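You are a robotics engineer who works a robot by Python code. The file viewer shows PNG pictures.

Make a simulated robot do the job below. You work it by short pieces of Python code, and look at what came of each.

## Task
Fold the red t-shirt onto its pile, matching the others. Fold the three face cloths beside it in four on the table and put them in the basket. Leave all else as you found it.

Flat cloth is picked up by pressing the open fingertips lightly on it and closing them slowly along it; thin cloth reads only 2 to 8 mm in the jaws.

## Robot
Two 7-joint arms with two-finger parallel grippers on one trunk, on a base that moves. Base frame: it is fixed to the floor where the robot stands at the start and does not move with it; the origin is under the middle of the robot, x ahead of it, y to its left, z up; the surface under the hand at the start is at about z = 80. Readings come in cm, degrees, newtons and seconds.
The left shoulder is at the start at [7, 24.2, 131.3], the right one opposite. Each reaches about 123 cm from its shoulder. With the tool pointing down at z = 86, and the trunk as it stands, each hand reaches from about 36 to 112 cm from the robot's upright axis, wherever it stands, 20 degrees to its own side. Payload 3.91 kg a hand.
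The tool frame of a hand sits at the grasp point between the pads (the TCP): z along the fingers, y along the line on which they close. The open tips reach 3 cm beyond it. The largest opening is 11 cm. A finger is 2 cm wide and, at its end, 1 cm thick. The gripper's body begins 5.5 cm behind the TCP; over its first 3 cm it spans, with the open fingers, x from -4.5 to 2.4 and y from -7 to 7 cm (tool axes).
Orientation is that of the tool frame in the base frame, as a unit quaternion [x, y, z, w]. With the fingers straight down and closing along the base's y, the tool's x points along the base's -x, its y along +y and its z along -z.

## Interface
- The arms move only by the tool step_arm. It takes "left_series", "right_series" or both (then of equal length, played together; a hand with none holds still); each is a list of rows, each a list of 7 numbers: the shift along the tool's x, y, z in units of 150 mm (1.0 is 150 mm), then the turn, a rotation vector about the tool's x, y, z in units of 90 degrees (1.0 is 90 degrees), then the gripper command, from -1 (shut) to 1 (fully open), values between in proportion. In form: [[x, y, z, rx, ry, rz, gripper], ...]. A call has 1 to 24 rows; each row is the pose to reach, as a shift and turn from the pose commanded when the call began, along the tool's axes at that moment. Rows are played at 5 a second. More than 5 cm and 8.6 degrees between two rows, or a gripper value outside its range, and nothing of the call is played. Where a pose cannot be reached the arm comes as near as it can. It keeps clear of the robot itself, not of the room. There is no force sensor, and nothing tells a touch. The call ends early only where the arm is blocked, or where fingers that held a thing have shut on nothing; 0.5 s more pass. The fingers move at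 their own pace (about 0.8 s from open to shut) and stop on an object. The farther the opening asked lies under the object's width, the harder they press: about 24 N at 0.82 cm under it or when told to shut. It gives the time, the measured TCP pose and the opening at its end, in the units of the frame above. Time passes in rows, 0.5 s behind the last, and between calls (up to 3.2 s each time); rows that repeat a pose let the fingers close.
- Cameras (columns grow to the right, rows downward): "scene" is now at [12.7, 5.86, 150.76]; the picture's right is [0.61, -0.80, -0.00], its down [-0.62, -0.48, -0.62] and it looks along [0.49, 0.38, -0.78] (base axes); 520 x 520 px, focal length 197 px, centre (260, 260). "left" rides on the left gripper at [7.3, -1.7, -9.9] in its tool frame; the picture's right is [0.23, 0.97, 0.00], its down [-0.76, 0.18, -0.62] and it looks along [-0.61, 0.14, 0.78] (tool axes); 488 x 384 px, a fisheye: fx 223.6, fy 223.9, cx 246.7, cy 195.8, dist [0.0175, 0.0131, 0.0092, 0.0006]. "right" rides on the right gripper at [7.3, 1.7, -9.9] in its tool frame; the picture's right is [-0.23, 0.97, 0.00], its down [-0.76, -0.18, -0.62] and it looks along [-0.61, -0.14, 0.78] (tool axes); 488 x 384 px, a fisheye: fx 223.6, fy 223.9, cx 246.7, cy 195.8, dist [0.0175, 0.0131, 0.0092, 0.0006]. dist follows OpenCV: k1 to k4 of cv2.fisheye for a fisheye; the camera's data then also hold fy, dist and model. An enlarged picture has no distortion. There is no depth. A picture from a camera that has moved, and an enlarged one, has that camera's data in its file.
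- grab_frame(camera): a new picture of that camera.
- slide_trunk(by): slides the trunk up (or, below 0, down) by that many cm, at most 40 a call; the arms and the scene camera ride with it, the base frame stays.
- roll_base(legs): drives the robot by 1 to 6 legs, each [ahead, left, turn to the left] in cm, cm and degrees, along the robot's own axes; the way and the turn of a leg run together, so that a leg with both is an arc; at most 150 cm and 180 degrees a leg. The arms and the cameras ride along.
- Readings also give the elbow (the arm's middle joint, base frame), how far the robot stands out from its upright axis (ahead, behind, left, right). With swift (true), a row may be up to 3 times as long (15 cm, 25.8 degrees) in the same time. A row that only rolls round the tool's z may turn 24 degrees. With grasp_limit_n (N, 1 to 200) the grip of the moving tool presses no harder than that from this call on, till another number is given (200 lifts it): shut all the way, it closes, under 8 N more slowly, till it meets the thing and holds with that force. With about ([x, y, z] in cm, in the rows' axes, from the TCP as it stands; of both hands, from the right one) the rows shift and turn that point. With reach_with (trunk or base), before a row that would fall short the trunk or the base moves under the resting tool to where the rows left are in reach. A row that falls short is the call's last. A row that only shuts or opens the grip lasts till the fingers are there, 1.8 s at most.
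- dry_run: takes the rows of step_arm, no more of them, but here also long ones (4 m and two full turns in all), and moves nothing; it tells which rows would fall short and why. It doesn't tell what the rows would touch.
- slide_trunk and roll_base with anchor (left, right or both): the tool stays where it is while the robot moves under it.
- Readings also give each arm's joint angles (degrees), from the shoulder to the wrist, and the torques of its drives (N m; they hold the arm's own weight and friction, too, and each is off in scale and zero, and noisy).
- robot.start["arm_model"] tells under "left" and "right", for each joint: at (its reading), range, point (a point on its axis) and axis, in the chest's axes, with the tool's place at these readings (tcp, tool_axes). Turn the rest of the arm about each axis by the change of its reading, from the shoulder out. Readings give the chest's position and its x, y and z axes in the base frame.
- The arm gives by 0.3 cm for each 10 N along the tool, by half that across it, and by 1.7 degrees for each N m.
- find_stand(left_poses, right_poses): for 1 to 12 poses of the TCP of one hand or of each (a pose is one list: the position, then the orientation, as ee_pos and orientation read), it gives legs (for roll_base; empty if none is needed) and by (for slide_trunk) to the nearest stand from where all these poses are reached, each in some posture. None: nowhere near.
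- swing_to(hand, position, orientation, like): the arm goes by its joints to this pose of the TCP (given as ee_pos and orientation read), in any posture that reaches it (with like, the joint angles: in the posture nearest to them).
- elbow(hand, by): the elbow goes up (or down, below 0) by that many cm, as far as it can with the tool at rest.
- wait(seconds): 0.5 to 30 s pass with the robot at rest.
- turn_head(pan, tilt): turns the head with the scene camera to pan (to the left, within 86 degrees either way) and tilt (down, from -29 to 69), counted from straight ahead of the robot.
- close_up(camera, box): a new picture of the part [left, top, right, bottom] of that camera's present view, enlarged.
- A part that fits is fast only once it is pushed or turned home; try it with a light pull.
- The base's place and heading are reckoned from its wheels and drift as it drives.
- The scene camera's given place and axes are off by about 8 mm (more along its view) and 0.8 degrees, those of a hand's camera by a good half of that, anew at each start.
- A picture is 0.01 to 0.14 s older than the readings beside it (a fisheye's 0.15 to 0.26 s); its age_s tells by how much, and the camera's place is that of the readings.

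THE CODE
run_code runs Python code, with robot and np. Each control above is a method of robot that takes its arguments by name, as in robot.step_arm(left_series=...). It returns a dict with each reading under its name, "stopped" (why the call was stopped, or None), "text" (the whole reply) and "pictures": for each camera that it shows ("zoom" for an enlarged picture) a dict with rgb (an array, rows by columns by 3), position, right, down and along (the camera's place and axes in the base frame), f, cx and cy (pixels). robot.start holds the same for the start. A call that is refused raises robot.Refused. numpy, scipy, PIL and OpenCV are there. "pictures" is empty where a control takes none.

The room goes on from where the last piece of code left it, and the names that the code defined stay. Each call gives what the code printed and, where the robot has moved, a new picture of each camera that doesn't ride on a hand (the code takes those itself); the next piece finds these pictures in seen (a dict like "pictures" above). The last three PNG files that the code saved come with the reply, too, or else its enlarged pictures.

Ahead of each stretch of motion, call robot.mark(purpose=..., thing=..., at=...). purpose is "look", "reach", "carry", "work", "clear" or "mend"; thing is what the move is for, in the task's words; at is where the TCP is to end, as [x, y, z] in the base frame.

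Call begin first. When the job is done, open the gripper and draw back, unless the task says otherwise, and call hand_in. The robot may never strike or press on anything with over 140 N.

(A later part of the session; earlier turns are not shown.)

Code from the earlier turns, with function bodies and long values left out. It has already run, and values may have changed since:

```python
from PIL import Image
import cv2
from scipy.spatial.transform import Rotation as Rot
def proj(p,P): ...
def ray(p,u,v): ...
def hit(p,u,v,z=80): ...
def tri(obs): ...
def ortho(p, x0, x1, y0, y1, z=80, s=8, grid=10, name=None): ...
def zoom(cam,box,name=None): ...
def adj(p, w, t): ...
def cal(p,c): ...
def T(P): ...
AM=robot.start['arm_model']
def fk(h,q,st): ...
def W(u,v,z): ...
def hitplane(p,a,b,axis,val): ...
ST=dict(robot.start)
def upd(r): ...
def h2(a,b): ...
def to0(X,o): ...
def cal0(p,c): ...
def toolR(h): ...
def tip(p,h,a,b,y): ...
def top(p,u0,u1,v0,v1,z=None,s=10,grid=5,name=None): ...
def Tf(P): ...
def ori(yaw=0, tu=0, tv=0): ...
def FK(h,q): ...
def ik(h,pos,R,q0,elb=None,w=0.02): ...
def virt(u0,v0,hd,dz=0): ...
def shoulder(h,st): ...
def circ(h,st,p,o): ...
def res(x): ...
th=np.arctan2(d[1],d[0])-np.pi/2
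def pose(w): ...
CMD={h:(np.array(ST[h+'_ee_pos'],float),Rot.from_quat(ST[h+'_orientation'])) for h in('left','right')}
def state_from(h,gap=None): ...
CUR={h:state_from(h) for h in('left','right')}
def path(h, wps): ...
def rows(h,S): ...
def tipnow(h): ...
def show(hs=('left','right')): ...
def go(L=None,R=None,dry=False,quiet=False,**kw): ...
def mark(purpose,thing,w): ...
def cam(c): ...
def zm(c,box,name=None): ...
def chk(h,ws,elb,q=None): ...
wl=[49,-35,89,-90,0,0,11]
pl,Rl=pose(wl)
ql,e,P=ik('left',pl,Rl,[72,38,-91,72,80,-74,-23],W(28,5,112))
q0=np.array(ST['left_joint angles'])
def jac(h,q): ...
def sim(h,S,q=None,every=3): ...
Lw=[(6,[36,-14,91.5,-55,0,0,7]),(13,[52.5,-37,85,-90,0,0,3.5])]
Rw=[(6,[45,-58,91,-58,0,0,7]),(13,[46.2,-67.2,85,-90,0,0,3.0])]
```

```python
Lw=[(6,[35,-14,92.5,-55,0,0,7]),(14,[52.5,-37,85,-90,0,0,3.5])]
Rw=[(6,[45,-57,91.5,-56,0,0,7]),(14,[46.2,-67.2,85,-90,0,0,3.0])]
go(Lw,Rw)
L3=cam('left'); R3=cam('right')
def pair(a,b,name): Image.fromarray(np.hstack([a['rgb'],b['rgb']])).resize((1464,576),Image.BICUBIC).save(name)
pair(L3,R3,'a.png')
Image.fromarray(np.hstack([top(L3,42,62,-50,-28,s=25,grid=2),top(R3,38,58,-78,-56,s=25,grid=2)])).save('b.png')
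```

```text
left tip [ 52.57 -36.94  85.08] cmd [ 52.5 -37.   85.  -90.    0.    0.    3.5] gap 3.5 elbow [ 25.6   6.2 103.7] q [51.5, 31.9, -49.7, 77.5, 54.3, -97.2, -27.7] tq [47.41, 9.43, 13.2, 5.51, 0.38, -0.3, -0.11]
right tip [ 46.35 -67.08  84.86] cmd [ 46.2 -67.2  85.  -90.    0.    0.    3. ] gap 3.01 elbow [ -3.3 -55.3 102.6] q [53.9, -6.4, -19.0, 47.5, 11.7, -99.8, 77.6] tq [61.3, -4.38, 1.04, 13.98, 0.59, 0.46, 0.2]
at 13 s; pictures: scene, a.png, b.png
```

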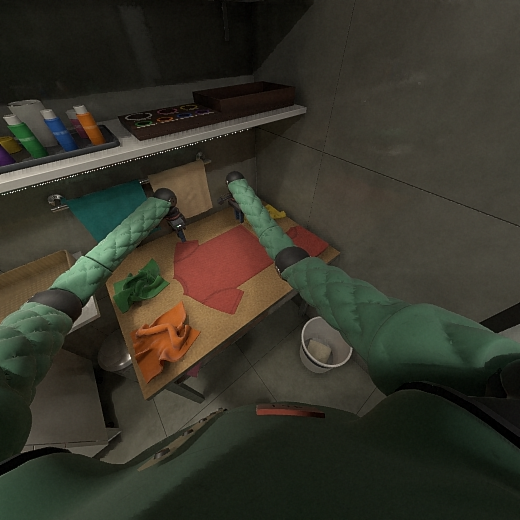

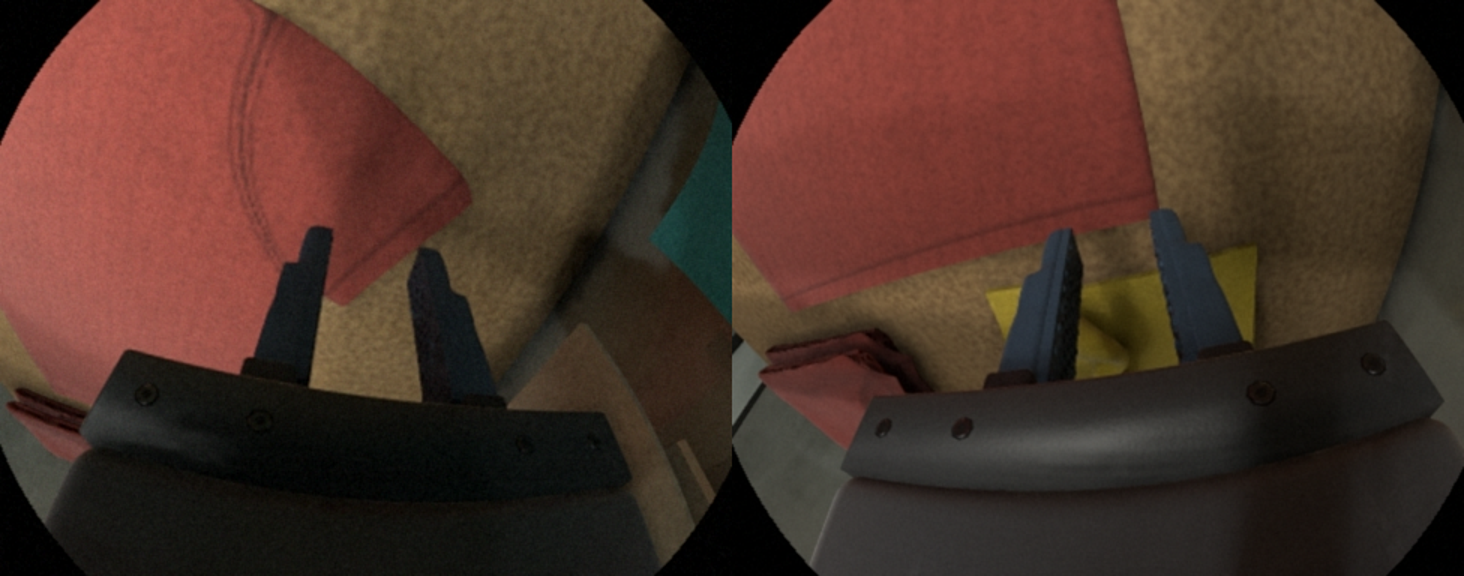

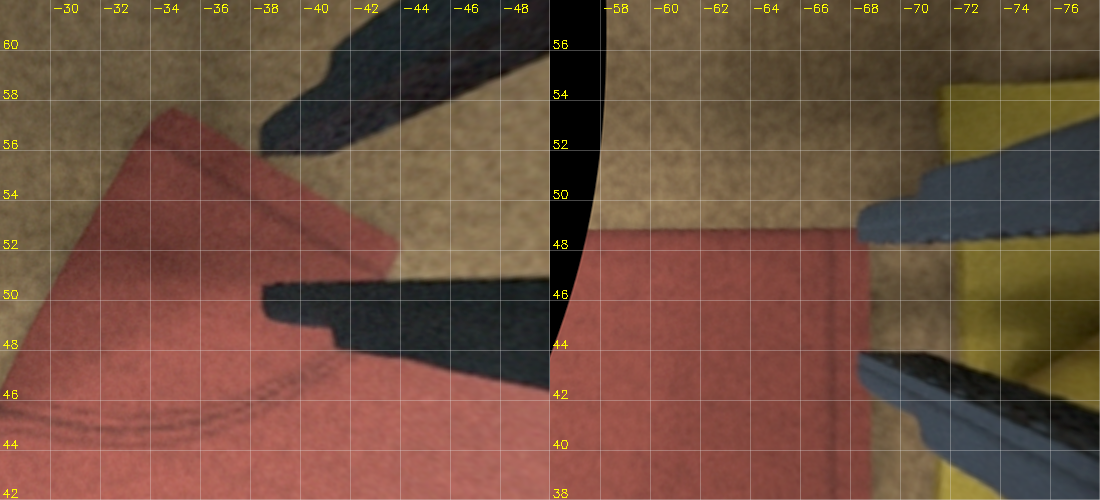

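```python
def force(h,tq0):
    q=ST[h+'_joint angles']; J=jac(h,q)[:3]*180/np.pi/100
    d=np.array(ST[h+'_joint torques'])-np.array(tq0); F=-np.linalg.lstsq(J.T,d,rcond=None)[0]
    return F.round(1)
tq={h:list(ST[h+'_joint torques']) for h in('left','right')}
go([(3,[53,-36.6,81.9,-90,0,0,3.5]),(6,[53,-36.6,80.8,-90,0,0,3.5])],[(3,[46.3,-67.3,81.9,-90,0,0,3.0]),(6,[46.3,-67.3,80.8,-90,0,0,3.0])])
print([force(h,tq[h]) for h in tq])
L4=cam('left'); R4=cam('right')
def closeups(name='a.png',box=(150,70,350,270)):
    a=zm('left',box); b=zm('right',box); Image.fromarray(np.clip(255*(np.hstack([a['rgb'],b['rgb']])/255.)**.75,0,255).astype(np.uint8)).save(name); return a,b
ZL4,ZR4=closeups()
```

```text
left tip [ 53.   -36.51  80.98] cmd [ 53.  -36.6  80.8 -90.    0.    0.    3.5] gap 3.5 elbow [ 24.8   6.  102.5] q [49.9, 31.3, -50.2, 74.7, 53.1, -94.0, -29.3] tq [46.47, 9.76, 12.91, 5.87, 0.43, -0.39, -0.12]
right tip [ 46.47 -67.2   80.69] cmd [ 46.3 -67.3  80.8 -90.    0.    0.    3. ] gap 3.01 elbow [ -3.2 -54.9 102.4] q [53.6, -6.7, -19.0, 43.1, 11.3, -95.3, 76.9] tq [61.12, -4.46, 0.86, 14.4, 0.64, 0.42, 0.27]
[array([ 2. , -0.5, -0.2]), array([ 0.9, -0.1, -0.4])]
at 15 s; pictures: scene, a.png
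```

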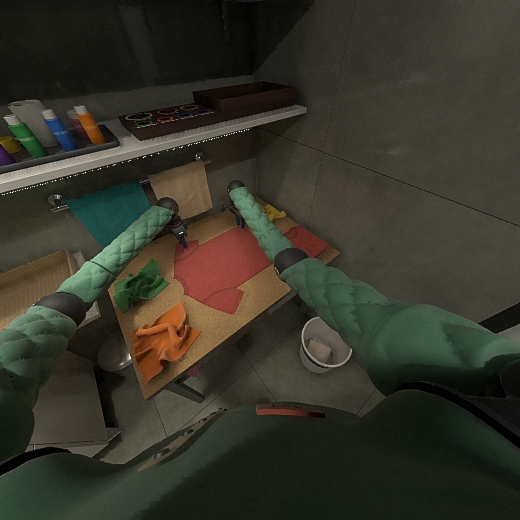

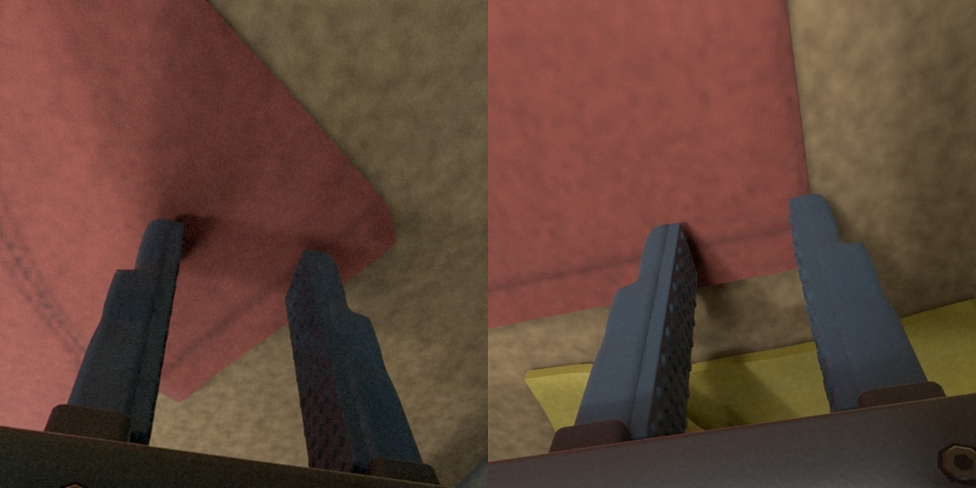

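```python
def ncc_height(pa,pb,reg,zs):
    out=[]
    for z in zs:
        a=top(pa,*reg,z=z,s=12,grid=0).astype(float).mean(2); b=top(pb,*reg,z=z,s=12,grid=0).astype(float).mean(2)
        a=cv2.GaussianBlur(a,(0,0),1)-cv2.GaussianBlur(a,(0,0),6); b=cv2.GaussianBlur(b,(0,0),1)-cv2.GaussianBlur(b,(0,0),6)
        out.append((a*b).sum()/np.sqrt((a*a).sum()*(b*b).sum()))
    return np.round(out,2)
zs=np.arange(79,81.6,.2); print(zs.round(1))
print(ncc_height(L3,L4,(57,63,-38,-29),zs)); print(ncc_height(L3,L4,(43,49,-40,-30),zs)); print(ncc_height(R3,R4,(50,57,-67,-60),zs)); print(ncc_height(R3,R4,(36,42,-71,-64),zs))
Image.fromarray(np.hstack([top(ZL4,48,60,-44,-32,z=80.3,s=40,grid=2),top(ZR4,41,53,-74,-62,z=80.3,s=40,grid=2)])).save('b.png')
```

```text
[79.  79.2 79.4 79.6 79.8 80.  80.2 80.4 80.6 80.8 81.  81.2 81.4]
[0.35 0.4  0.46 0.52 0.58 0.63 0.67 0.71 0.74 0.75 0.73 0.68 0.6 ]
[-0.02 -0.02 -0.02  0.01  0.04  0.08  0.13  0.21  0.32  0.43  0.54  0.65
  0.74]
[0.45 0.49 0.55 0.6  0.66 0.7  0.75 0.79 0.83 0.85 0.86 0.85 0.83]
[0.07 0.11 0.17 0.25 0.32 0.39 0.45 0.49 0.54 0.58 0.61 0.6  0.56]
at 15 s; pictures: b.png
```

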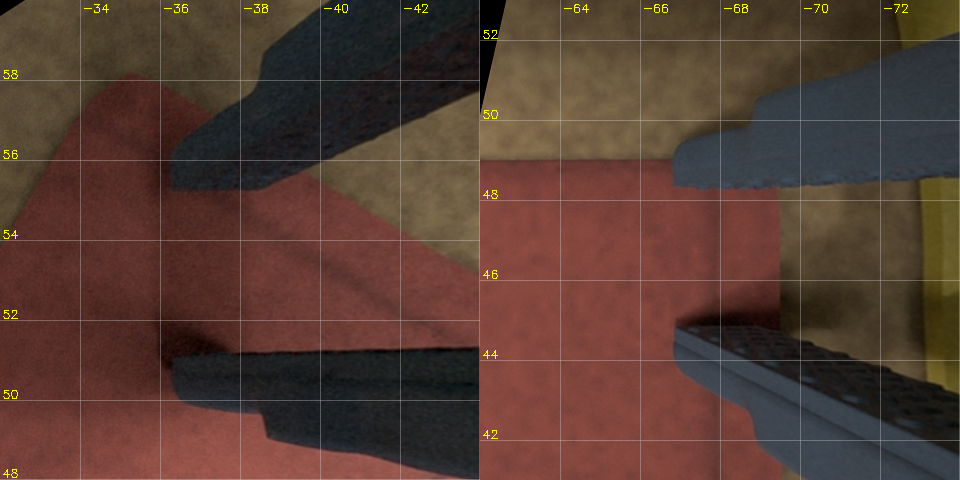

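```python
tq={h:list(ST[h+'_joint torques']) for h in('left','right')}
go([(2,[53,-36.6,80.25,-90,0,0,3.5])],[(2,[46.0,-67.3,80.4,-90,0,0,3.0])])
print([force(h,tq[h]) for h in tq]); print(ST['chest position'],ST['chest axes'])
ZL5,ZR5=closeups()
```

```text
left tip [ 53.01 -36.48  80.48] cmd [ 53.   -36.6   80.25 -90.     0.     0.     3.5 ] gap 3.5 elbow [ 24.8   6.  102.3] q [49.7, 31.2, -50.3, 74.4, 52.9, -93.6, -29.4] tq [46.61, 9.24, 12.83, 5.79, 0.33, -0.3, -0.15]
right tip [ 46.21 -67.19  80.32] cmd [ 46.  -67.3  80.4 -90.    0.    0.    3. ] gap 3.01 elbow [ -3.6 -54.9 102. ] q [53.1, -6.6, -19.0, 43.6, 11.2, -95.3, 76.9] tq [60.94, -4.45, 1.07, 13.97, 0.62, 0.4, 0.22]
[array([-1. ,  0.6,  0.5]), array([-0.4,  0. ,  0.5])]
[1.56, 43.94, 131.27] [[0.9903, -0.1387, -0.0117], [0.1386, 0.9903, -0.0026], [0.0119, 0.001, 0.9999]]
at 16 s; pictures: scene, a.png
```

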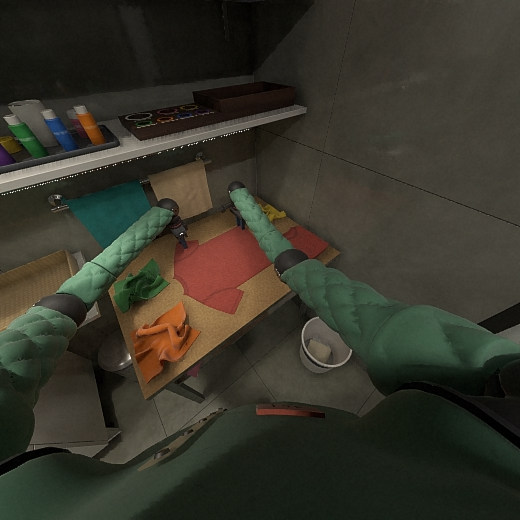

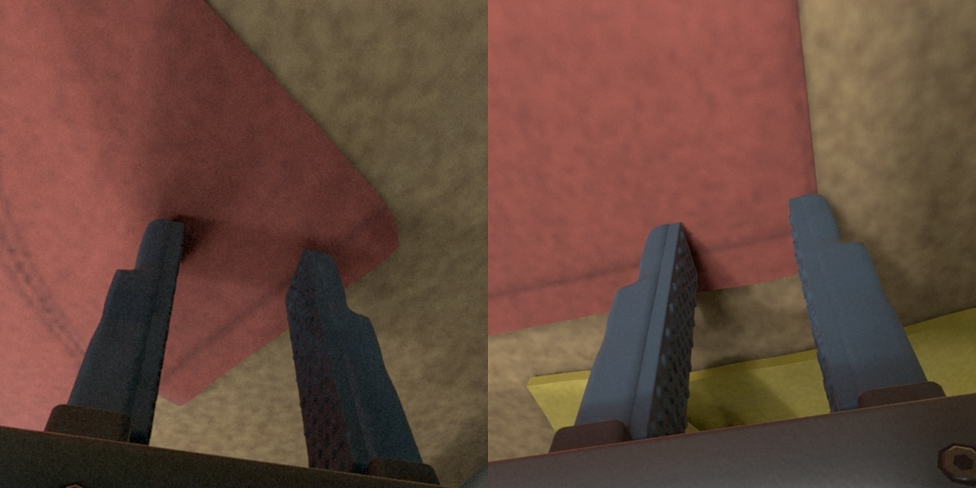

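```python
for (pa,pb,ps) in [(ZL4,ZL5,[(395,238),(177,401),(205,0)]),(ZR4,ZR5,[(525-488,370),(800-488,130),(0,326)])]:
    for a,b in ps:
        X=hit(pa,a,b,80.3); print((a,b),proj(pb,X).round(1),T(X))
def flow(pa,pb,mask=None):
    a=cv2.cvtColor(pa['rgb'],cv2.COLOR_RGB2GRAY); b=cv2.cvtColor(pb['rgb'],cv2.COLOR_RGB2GRAY)
    return a,b
print(ncc_height(ZL4,ZL5,(57,60,-35,-32),zs))
Image.fromarray(np.hstack([top(ZL5,48,60,-44,-32,z=80.3,s=40,grid=2),top(ZR5,41,53,-74,-62,z=80.3,s=40,grid=2)])).save('b.png')
Q=zm('scene',[160,205,220,265],'a.png')
Q2=zm('scene',[215,190,275,250],'c.png')
```

```text
(395, 238) [398.4 246.8] [ 58.1 -35.2  80.3]
(177, 401) [175.4 410.5] [ 52.3 -45.2  80.3]
(205, 0) [203.3   3.8] [ 50.5 -30.2  80.3]
(37, 370) [ 40.1 376. ] [ 36.6 -72.   80.3]
(312, 130) [323.5 132.8] [ 48.9 -64.9  80.3]
(0, 326) [  2.7 331.7] [ 36.4 -69.5  80.3]
[0.89 0.85 0.75 0.63 0.7  0.74 0.74 0.71 0.7  0.69 0.68 0.67 0.66]
at 16 s; pictures: b.png, a.png, c.png
```

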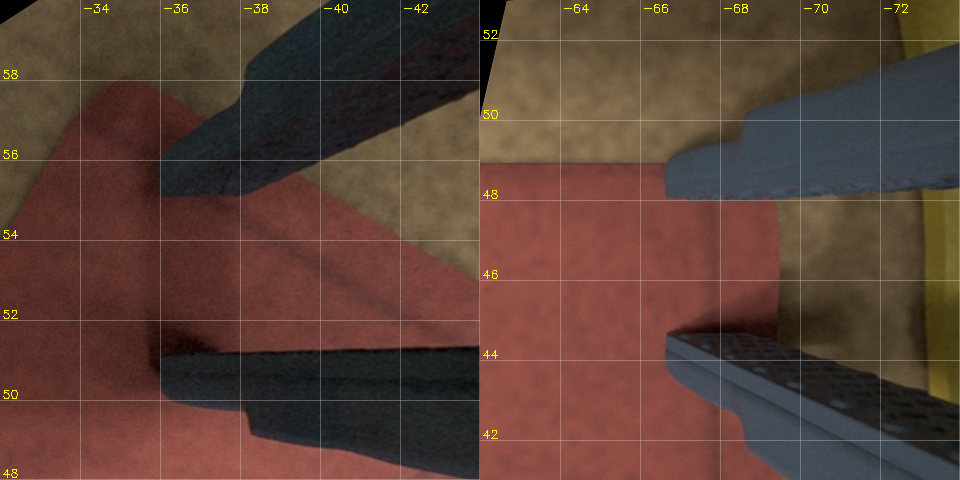

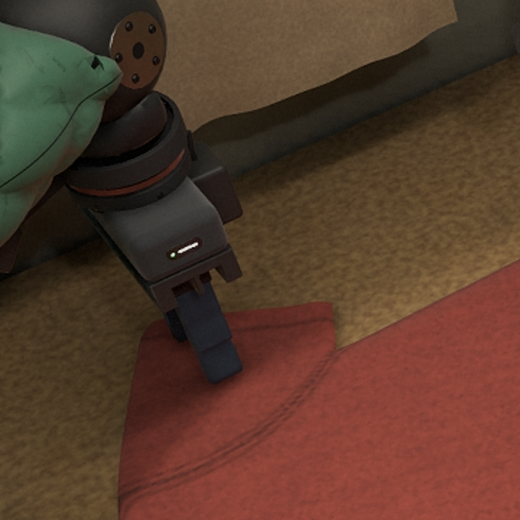

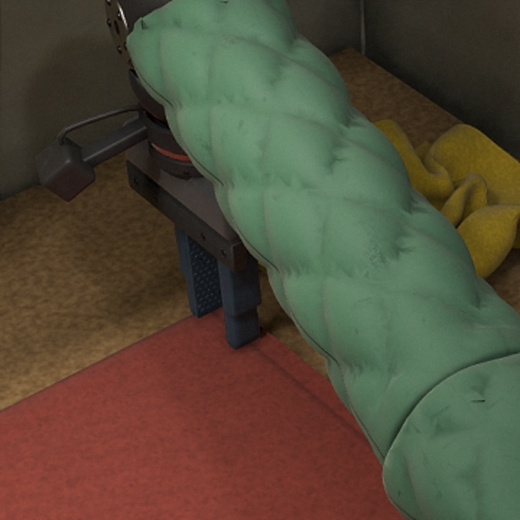

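```python
go([(2,[53,-36.6,79.75,-90,0,0,3.5])],[(2,[46.0,-67.3,80.0,-90,0,0,3.0])])
print([force(h,tq[h]) for h in tq]); print(ST['chest position'],ST['chest axes'])
ZL6,ZR6=closeups()
def shift(pa,pb,a,b,n=40):
    A=pa['rgb'].mean(2).astype(np.float32); B=pb['rgb'].mean(2).astype(np.float32)
    t=A[b-n:b+n,a-n:a+n]; m=cv2.matchTemplate(B[b-n-20:b+n+20,a-n-20:a+n+20],t,cv2.TM_CCOEFF_NORMED); j=np.unravel_index(m.argmax(),m.shape); return (j[1]-20,j[0]-20),round(float(m.max()),2)
for pa,pb,(a,b) in [(ZL4,ZL5,(420,300)),(ZL5,ZL6,(420,300)),(ZR4,ZR5,(70,370)),(ZR5,ZR6,(70,370))]:
    print(shift(pa,pb,a,b),(proj(pb,hit(pa,a,b,80.9))-[a,b]).round(1))
```

```text
left tip [ 53.01 -36.48  80.19] cmd [ 53.   -36.6   79.75 -90.     0.     0.     3.5 ] gap 3.5 elbow [ 24.7   5.8 102.2] q [49.6, 31.1, -50.4, 74.0, 52.8, -93.2, -29.6] tq [43.42, 9.56, 10.82, 4.25, 0.37, -0.41, -0.17]
right tip [ 46.2  -67.17  80.17] cmd [ 46.  -67.3  80.  -90.    0.    0.    3. ] gap 2.98 elbow [ -3.4 -54.8 102.1] q [53.2, -6.7, -19.0, 43.1, 11.2, -94.9, 76.8] tq [54.16, -2.93, 0.83, 11.53, 0.45, 0.12, 0.25]
[array([-1.2,  0.2,  4.7]), array([2.2, 0.7, 6. ])]
[1.41, 43.96, 131.29] [[0.9903, -0.1386, -0.0105], [0.1386, 0.9903, -0.0026], [0.0108, 0.0012, 0.9999]]
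((np.int64(2), np.int64(5)), 0.83) [3.8 9.8]
((np.int64(4), np.int64(9)), 0.83) [2.3 4.4]
((np.int64(-2), np.int64(7)), 0.9) [3.8 6.3]
((np.int64(-1), np.int64(2)), 0.98) [-1.   3.4]
at 17 s; pictures: scene, a.png
```

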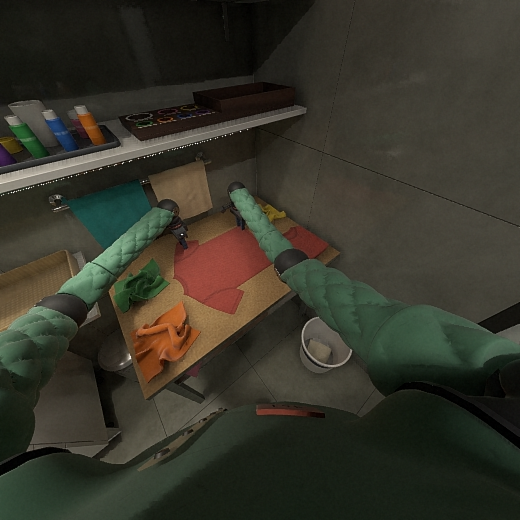

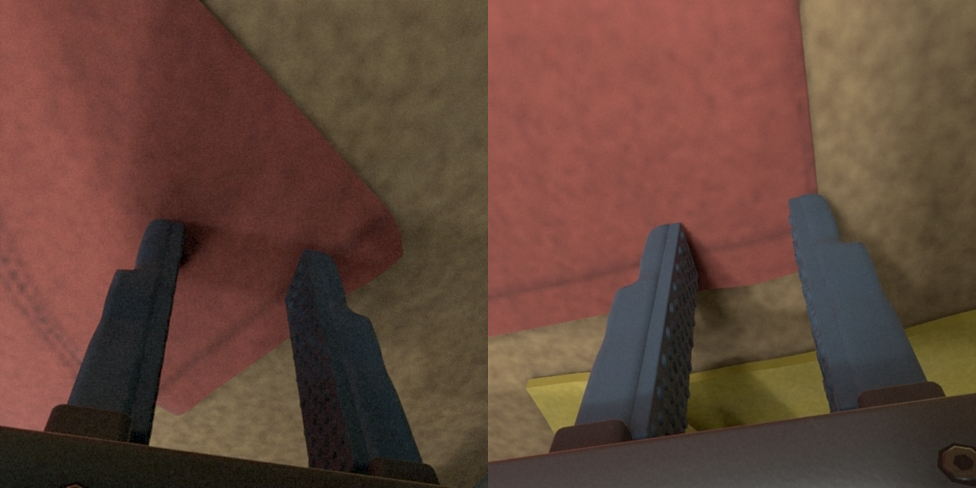

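```python
TIP=2.3
for h in CUR: CUR[h][2]+=0.7
def pinch_path(h,keep=0.0,n=6,dz=0):
    # keep: +1/-1 keeps the finger on the tool's +y/-y side in place; 0 closes on the middle
    w=CUR[h].copy(); g=w[6]; y=ori(*w[3:6]).as_matrix()[:,1]; yt=np.array([y[0]*np.cos(th)+y[1]*np.sin(th),-y[0]*np.sin(th)+y[1]*np.cos(th),y[2]])
    S=[]
    for k in range(1,n+1):
        s=w.copy(); s[6]=g*(1-k/n); s[:3]+=keep*yt*(g-max(s[6],.4))/2; s[2]+=dz*k/n; S.append(s)
    return np.array(S+[S[-1]])
mark('work','red t-shirt, far side',[29.8,-36.6,82.5,-90,45,0])
SL=pinch_path('left',-1); SR=pinch_path('right',-1); print(SL[-1],SR[-1])
go(SL,SR)
closeups();
Q=zm('scene',[160,195,280,315],'b.png')
```

```text
[ 51.45 -36.6   80.45 -90.     0.     0.     0.  ] [ 44.7 -67.3  80.7 -90.    0.    0.    0. ]
left tip [ 51.5  -36.52  80.9 ] cmd [ 51.45 -36.6   80.45 -90.     0.     0.     0.  ] gap 0.2 elbow [ 24.4   6.6 101.7] q [48.6, 31.6, -50.3, 76.6, 52.6, -93.7, -28.0] tq [42.12, 9.27, 10.93, 5.33, 0.83, -0.67, -0.1]
right tip [ 45.01 -67.18  80.88] cmd [ 44.7 -67.3  80.7 -90.    0.    0.    0. ] gap 0.32 elbow [ -4.5 -54.9 100.6] q [51.4, -6.0, -19.0, 46.7, 11.1, -96.8, 76.9] tq [53.73, -2.45, 0.91, 10.64, 0.61, 0.08, 0.16]
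at 19 s; pictures: scene, a.png, b.png
```

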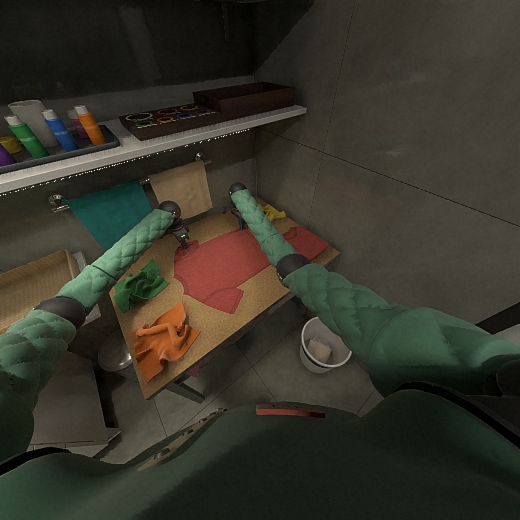

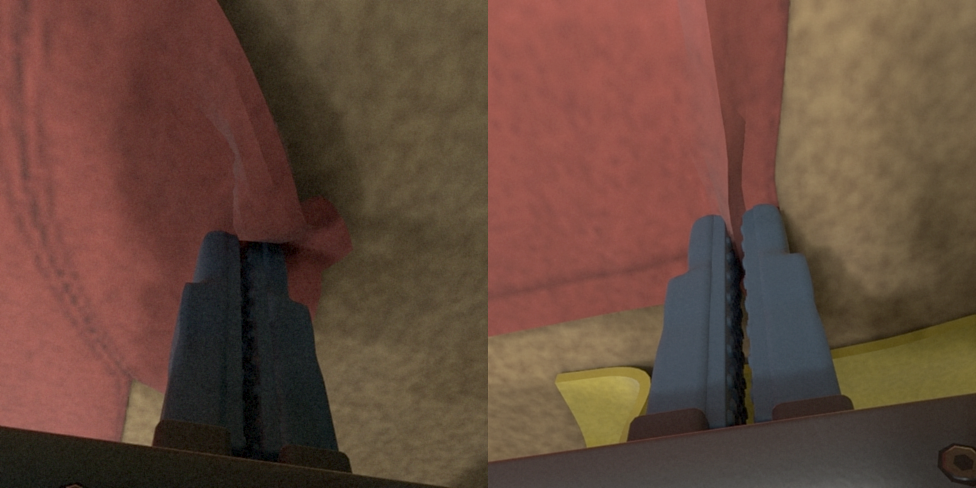

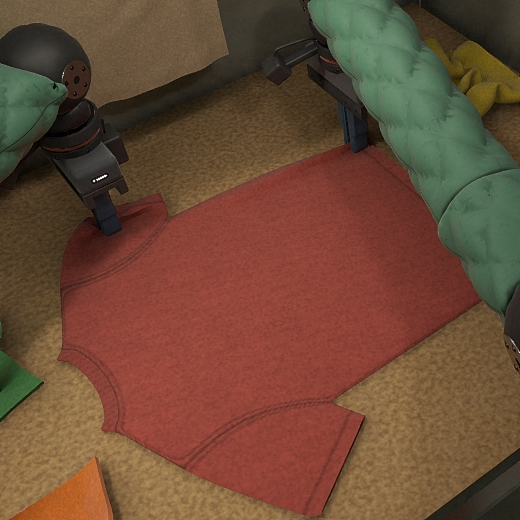

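```python
def arc(w0,w1,hgt,n,shrink=0.12,zs=80.9):
    w0=np.array(w0,float); w1=np.array(w1,float); S=[]
    for k in range(1,n+1):
        s=k/n; s=0.6*s+0.4*(3*s*s-2*s**3); ph=np.pi*s; f=1-shrink*abs(np.sin(2*ph))
        a=.5-.5*np.cos(ph)*f
        w=w0+(w1-w0)*s; w[:2]=w0[:2]+(w1[:2]-w0[:2])*a
        b=max(zs,w0[2]); w[2]=b+(w1[2]-b)*a+hgt*np.sin(ph)*f; S.append(w)
    return np.array(S)
AL=arc(CUR['left'],[30.3,-36.6,82.3,-90,45,0,0],8.8,16); AR=arc(CUR['right'],[37.5,-67.3,82.3,-90,45,0,0],2.8,16)
go(AL,AR,dry=True); sim('left',AL,every=4); sim('right',AR,every=4)
go(AL[:8],AR[:8])
pair(cam('left'),cam('right'),'a.png')
Q=zm('scene',[160,195,280,315],'b.png')
```

```text
left max step 2.6 cm 3.4 deg, rows 16
right max step 1.0 cm 3.4 deg, rows 16
every row is in reach
   4 [ 48.  36. -51.  89.  47. -95. -21.] err 0.0 elbow [ 24.4   9.9 102.3]
   8 [ 46.  38. -54. 106.  36. -99. -10.] err 0.0 elbow [ 23.7  12.8 102. ]
   12 [  41.   38.  -62.  115.   18. -100.   -1.] err 0.0 elbow [21.4 13.9 99.2]
   16 [ 38.  37. -69. 115.   4. -99.   4.] err 0.0 elbow [19.6 13.9 96.9]
   4 [ 45.  -4. -18.  61.  12. -95.  78.] err 0.0 elbow [ -8.5 -55.   95.4]
   8 [ 37.  -2. -16.  75.  14. -89.  77.] err 0.0 elbow [-14.1 -54.3  90.1]
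   12 [ 29.  -0. -13.  84.  16. -78.  74.] err 0.0 elbow [-20.1 -52.6  85.6]
   16 [ 24.   0. -12.  88.  19. -68.  71.] err 0.0 elbow [-23.9 -51.1  83.2]
left tip [ 40.88 -36.46  90.6 ] cmd [ 40.88 -36.6   90.4  -90.    22.5    0.     0.  ] gap 0.2 elbow [ 23.8  12.6 102.3] q [46.6, 38.0, -55.0, 105.6, 35.8, -99.0, -9.8] tq [39.84, 9.9, 14.58, 4.5, 0.03, -0.18, -0.19]
right tip [ 41.   -67.26  84.49] cmd [ 41.1 -67.3  84.4 -90.   22.5   0.    0. ] gap 0.32 elbow [-14.4 -54.7  90.5] q [37.3, -1.0, -16.0, 75.0, 14.8, -89.0, 76.8] tq [53.07, -2.91, 1.56, 13.78, 0.71, 0.84, 0.25]
at 22 s; pictures: scene, a.png, b.png
```

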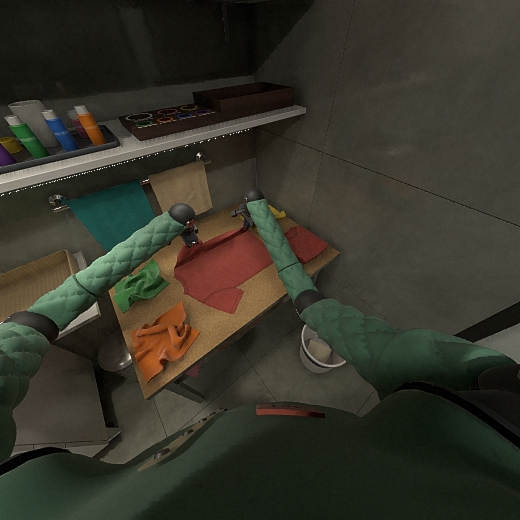

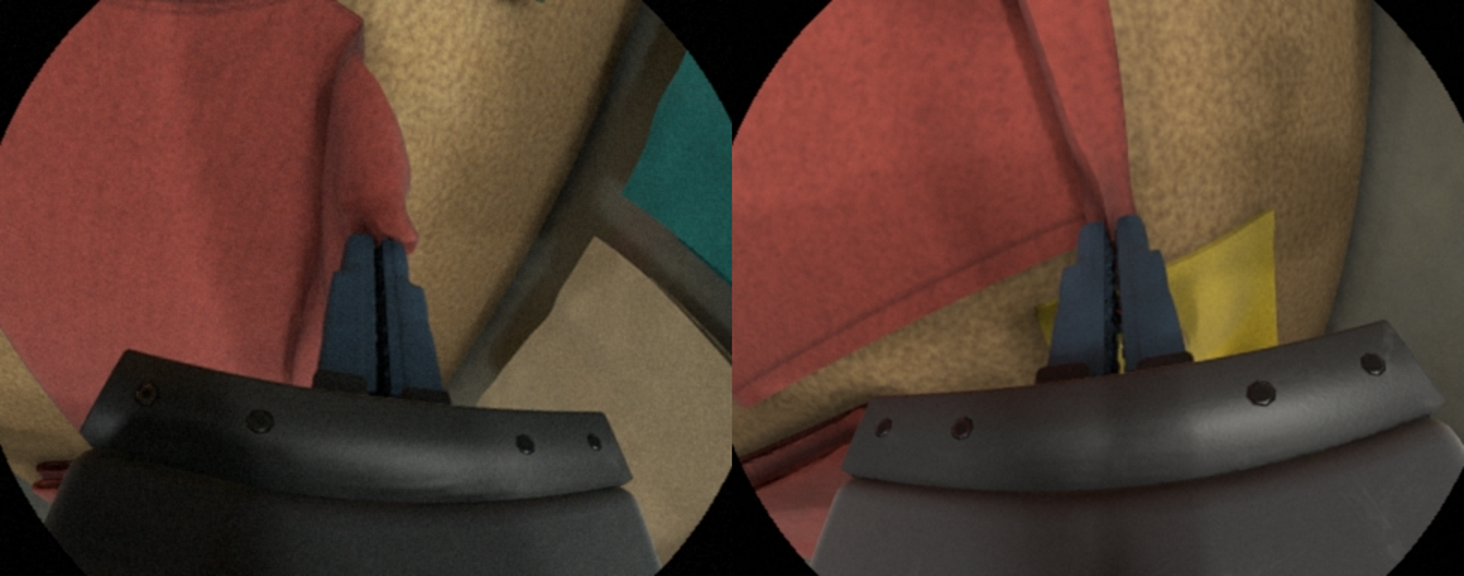

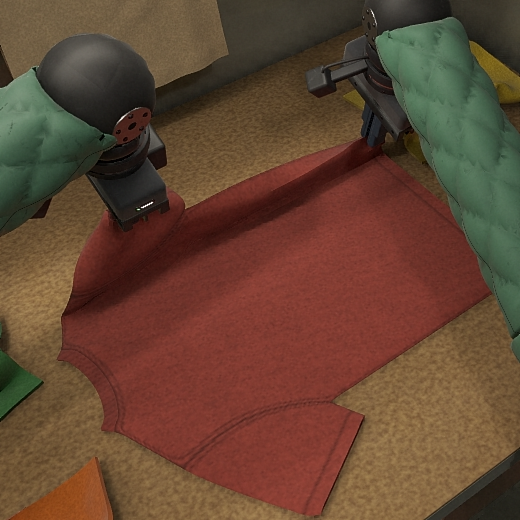

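```python
go(AL[8:],AR[8:])
L5=cam('left'); R5=cam('right'); pair(L5,R5,'a.png')
Q=zm('scene',[160,195,280,315],'b.png')
```

```text
left tip [ 30.3  -36.48  82.5 ] cmd [ 30.3 -36.6  82.3 -90.   45.    0.    0. ] gap 0.2 elbow [19.9 13.6 97.3] q [39.5, 36.8, -69.3, 114.3, 4.0, -99.3, 4.2] tq [32.96, 8.46, 12.32, 6.59, -0.24, -0.39, -0.17]
right tip [ 37.53 -67.28  82.29] cmd [ 37.5 -67.3  82.3 -90.   45.    0.    0. ] gap 0.32 elbow [-23.7 -51.4  83.8] q [24.7, 0.8, -11.7, 86.8, 20.0, -67.5, 71.1] tq [44.17, -1.31, 0.31, 14.57, 0.8, 1.28, 0.3]
at 25 s; pictures: scene, a.png, b.png
```

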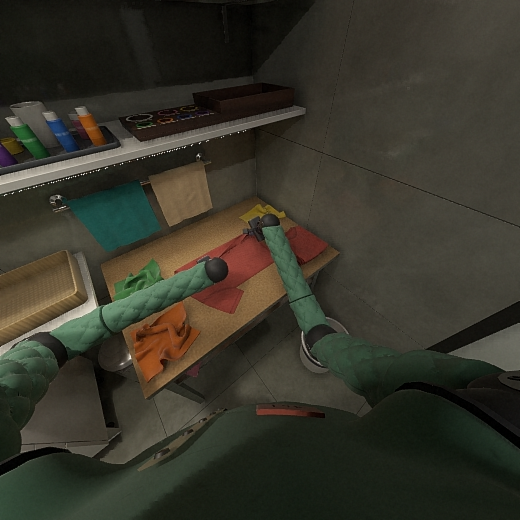

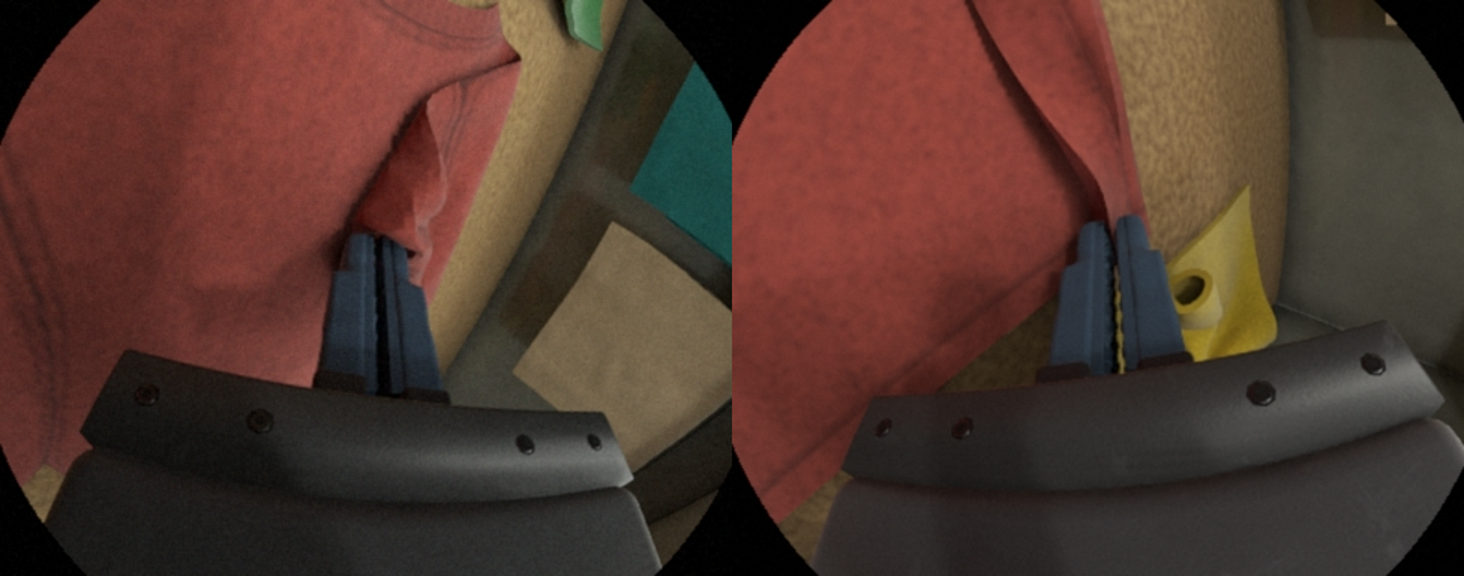

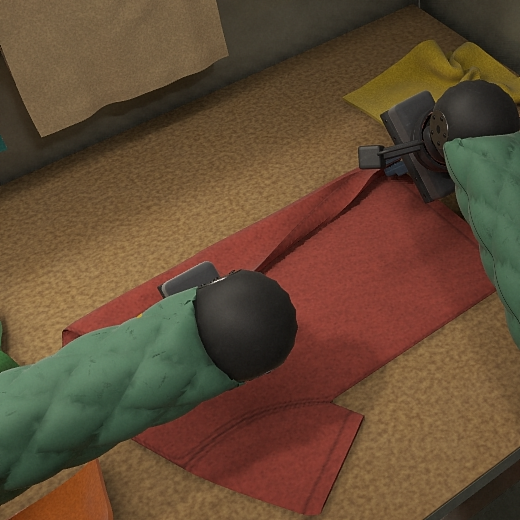

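```python
top(Q,0,60,-75,-18,z=81.3,s=14,name='a.png')
Image.fromarray(np.hstack([top(L5,22,48,-46,-18,z=81.5,s=20,grid=2),top(R5,24,50,-74,-46,z=81.5,s=20,grid=2)])).save('b.png')
Q2=zm('scene',[215,205,275,265],'c.png')
```

```text
at 25 s; pictures: a.png, b.png, c.png
```

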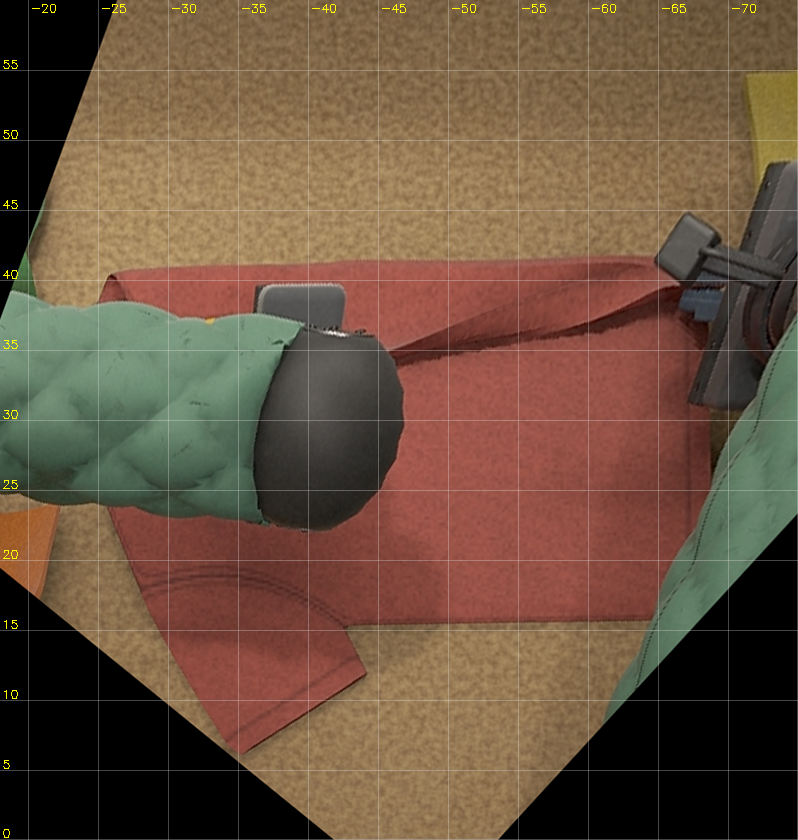

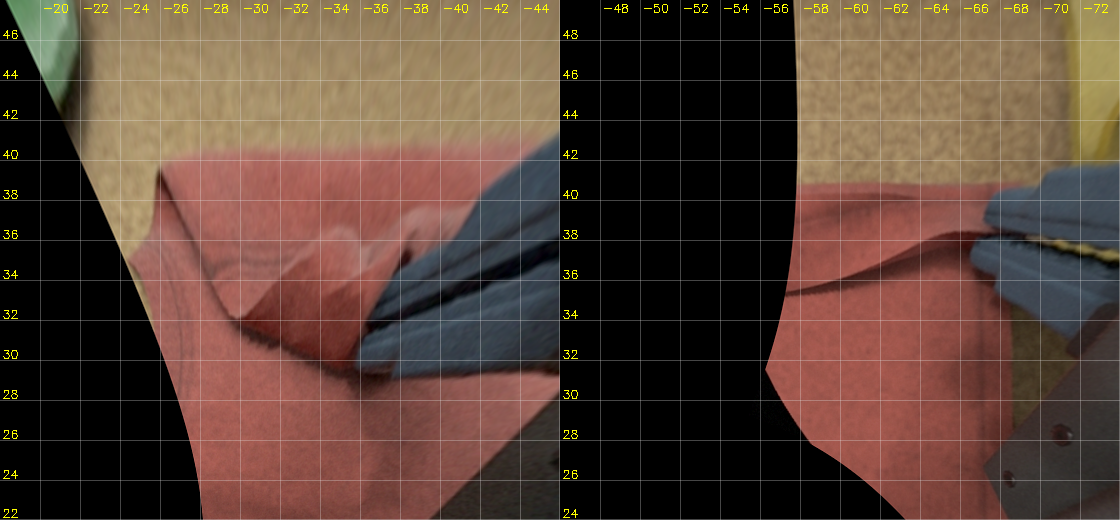

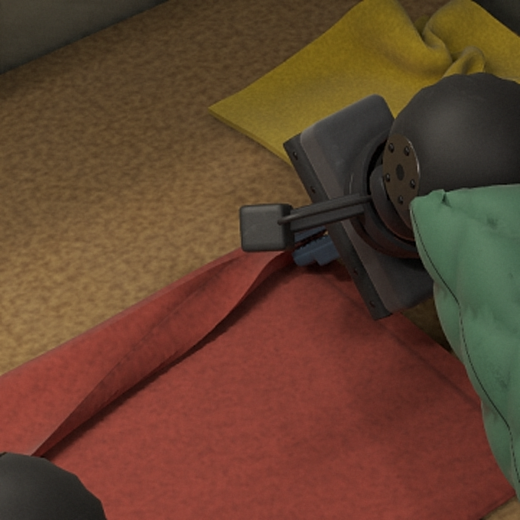

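```python
def ydir(w):
    y=ori(*w[3:6]).as_matrix()[:,1]; return np.array([y[0]*np.cos(th)+y[1]*np.sin(th),-y[0]*np.sin(th)+y[1]*np.cos(th),y[2]])
def opened(h,g,keep,**ch):
    w=CUR[h].copy(); g0=max(w[6],ST[h+'_finger_gap']); f=w[:3]+keep*ydir(w)*g0/2
    for k,v in ch.items(): w[{'yaw':3,'tu':4,'tv':5}[k]]=v
    w[6]=g; w[:3]=f-keep*ydir(w)*g/2; return w
wl=opened('left',6.5,-1,tu=25); wr=opened('right',4.0,-1,tu=25); print(wl,wr)
mark('clear','red t-shirt, far side',wl)
go([(5,wl)],[(5,wr)])
L5=cam('left'); R5=cam('right'); pair(L5,R5,'a.png')
Q=zm('scene',[160,195,280,315],'b.png')
```

```text
[ 33.17478963 -36.6         83.60279867 -90.          25.
   0.           6.5       ] [ 39.19947849 -67.3         83.03209944 -90.          25.
   0.           4.        ]
left tip [ 33.17 -36.52  83.78] cmd [ 33.17 -36.6   83.6  -90.    25.     0.     6.5 ] gap 6.49 elbow [20.9 13.6 98.5] q [40.7, 37.2, -59.5, 110.5, 28.0, -97.9, -2.8] tq [35.91, 10.63, 13.16, 6.23, -0.08, -0.41, -0.12]
right tip [ 39.24 -67.3   83.07] cmd [ 39.2  -67.3   83.03 -90.    25.     0.     4.  ] gap 4.03 elbow [-16.8 -53.9  88.6] q [34.0, -0.4, -15.0, 78.4, 14.9, -86.7, 75.9] tq [49.87, -2.24, 1.54, 14.72, 0.86, 0.86, 0.22]
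at 27 s; pictures: scene, a.png, b.png
```

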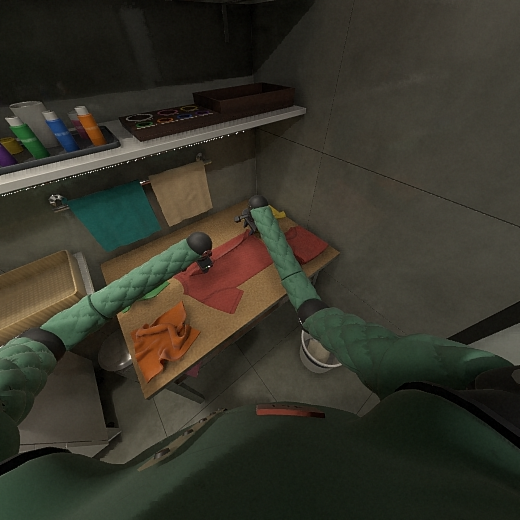

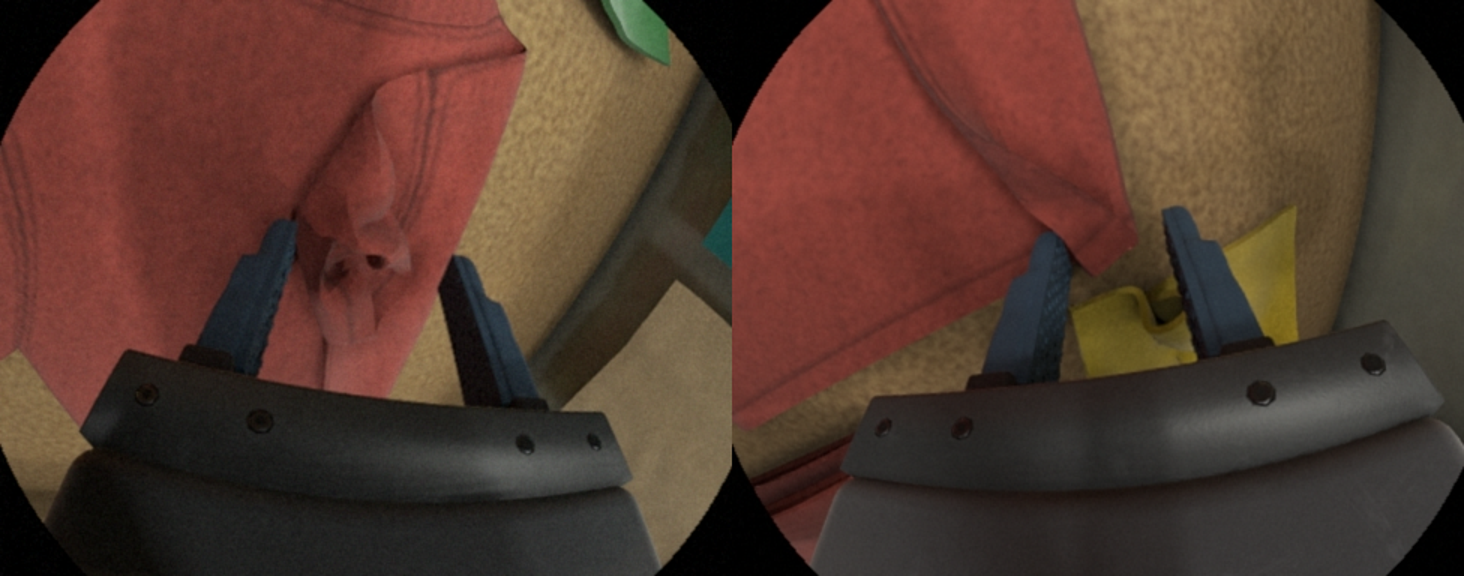

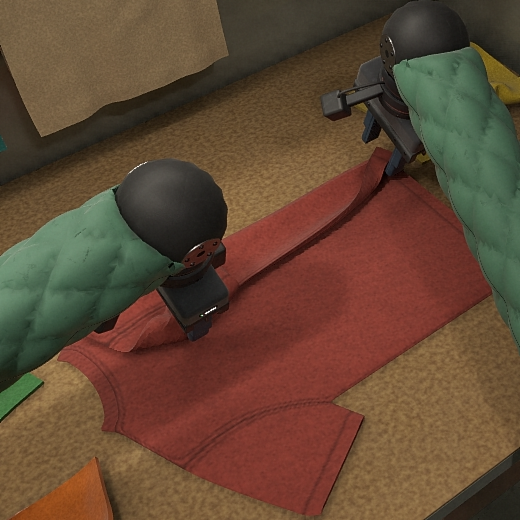

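```python
a,b=closeups('a.png',box=(150,20,370,260))
Image.fromarray(np.hstack([top(L5,22,48,-46,-18,z=82,s=20,grid=2),top(R5,24,50,-74,-46,z=82,s=20,grid=2)])).save('b.png')
```

```text
at 27 s; pictures: a.png, b.png
```

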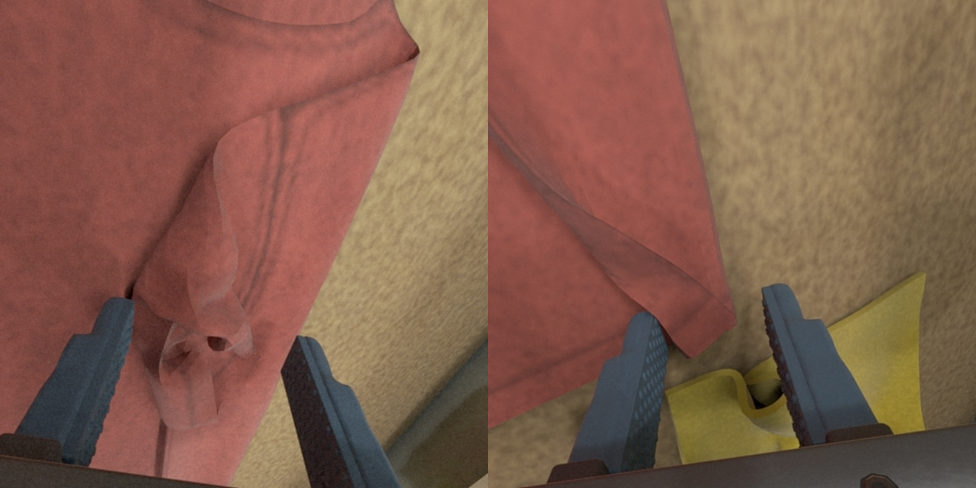

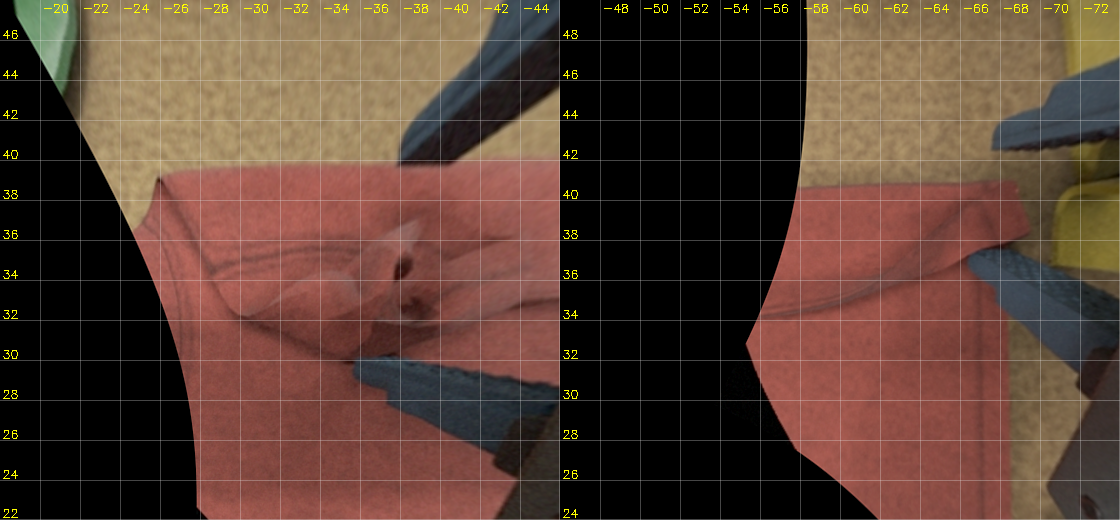

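```python
mark('work','red t-shirt, smooth the far flap',[20,-36.6,82,-90,0,0])
go([(4,[34.6,-36.6,81.9,-90,0,0,6.5]),(6,[31.5,-36.4,81.5,-90,0,0,6.5]),(11,[20.5,-35.6,81.5,-90,0,0,6.5]),(14,[17,-35.6,85.5,-90,0,0,6.5])],
   [(4,[39.6,-67.3,82.6,-90,0,0,4]),(7,[35.5,-67.3,82.0,-90,0,0,4]),(11,[31,-67.3,81.9,-90,0,0,4]),(14,[26,-67.3,85.5,-90,0,0,4])])
L5=cam('left'); R5=cam('right'); pair(L5,R5,'a.png')
Q=zm('scene',[160,195,280,315],'b.png')
```

```text
Traceback (most recent call last):
  File "code38", line 3, in <module>
    go([(4,[34.6,-36.6,81.9,-90,0,0,6.5]),(6,[31.5,-36.4,81.5,-90,0,0,6.5]),(11,[20.5,-35.6,81.5,-90,0,0,6.5]),(14,[17,-35.6,85.5,-90,0,0,6.5])],
    ~~^^^^^^^^^^^^^^^^^^^^^^^^^^^^^^^^^^^^^^^^^^^^^^^^^^^^^^^^^^^^^^^^^^^^^^^^^^^^^^^^^^^^^^^^^^^^^^^^^^^^^^^^^^^^^^^^^^^^^^^^^^^^^^^^^^^^^^^^^^^
  File "code21", line 36, in go
    elif ms>4.97*lim or ma>8.55*lim: raise Exception('%s too fast %.2f %.2f'%(h,ms,ma))
                                     ^^^^^^^^^^^^^^^^^^^^^^^^^^^^^^^^^^^^^^^^^^^^^^^^^^
Exception: left too fast 2.48 9.77
at 27 s; pictures: none, as the robot has not moved
```

```python
go([(5,[34.6,-36.6,81.9,-90,0,0,6.5]),(7,[31.5,-36.4,81.5,-90,0,0,6.5]),(12,[20.5,-35.6,81.5,-90,0,0,6.5]),(15,[17,-35.6,85.5,-90,0,0,6.5])],
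   [(5,[39.6,-67.3,82.6,-90,0,0,4]),(8,[35.5,-67.3,82.0,-90,0,0,4]),(12,[31,-67.3,81.9,-90,0,0,4]),(15,[26,-67.3,85.5,-90,0,0,4])])
L5=cam('left'); R5=cam('right'); pair(L5,R5,'a.png')
Q=zm('scene',[160,195,280,315],'b.png')
```

```text
left tip [ 16.98 -35.55  85.66] cmd [ 17.  -35.6  85.5 -90.    0.    0.    6.5] gap 6.49 elbow [20.3 13.7 97.7] q [39.4, 37.0, -59.4, 120.0, 53.2, -103.7, 8.4] tq [32.35, 9.43, 12.66, 5.66, 0.5, -0.27, -0.19]
right tip [ 26.06 -67.3   85.59] cmd [ 26.  -67.3  85.5 -90.    0.    0.    4. ] gap 4.03 elbow [-20.6 -60.   88.7] q [34.0, 7.7, -21.9, 87.7, 20.2, -115.8, 82.9] tq [48.28, 1.02, 4.81, 12.38, 0.72, 0.39, 0.19]
at 30 s; pictures: scene, a.png, b.png
```

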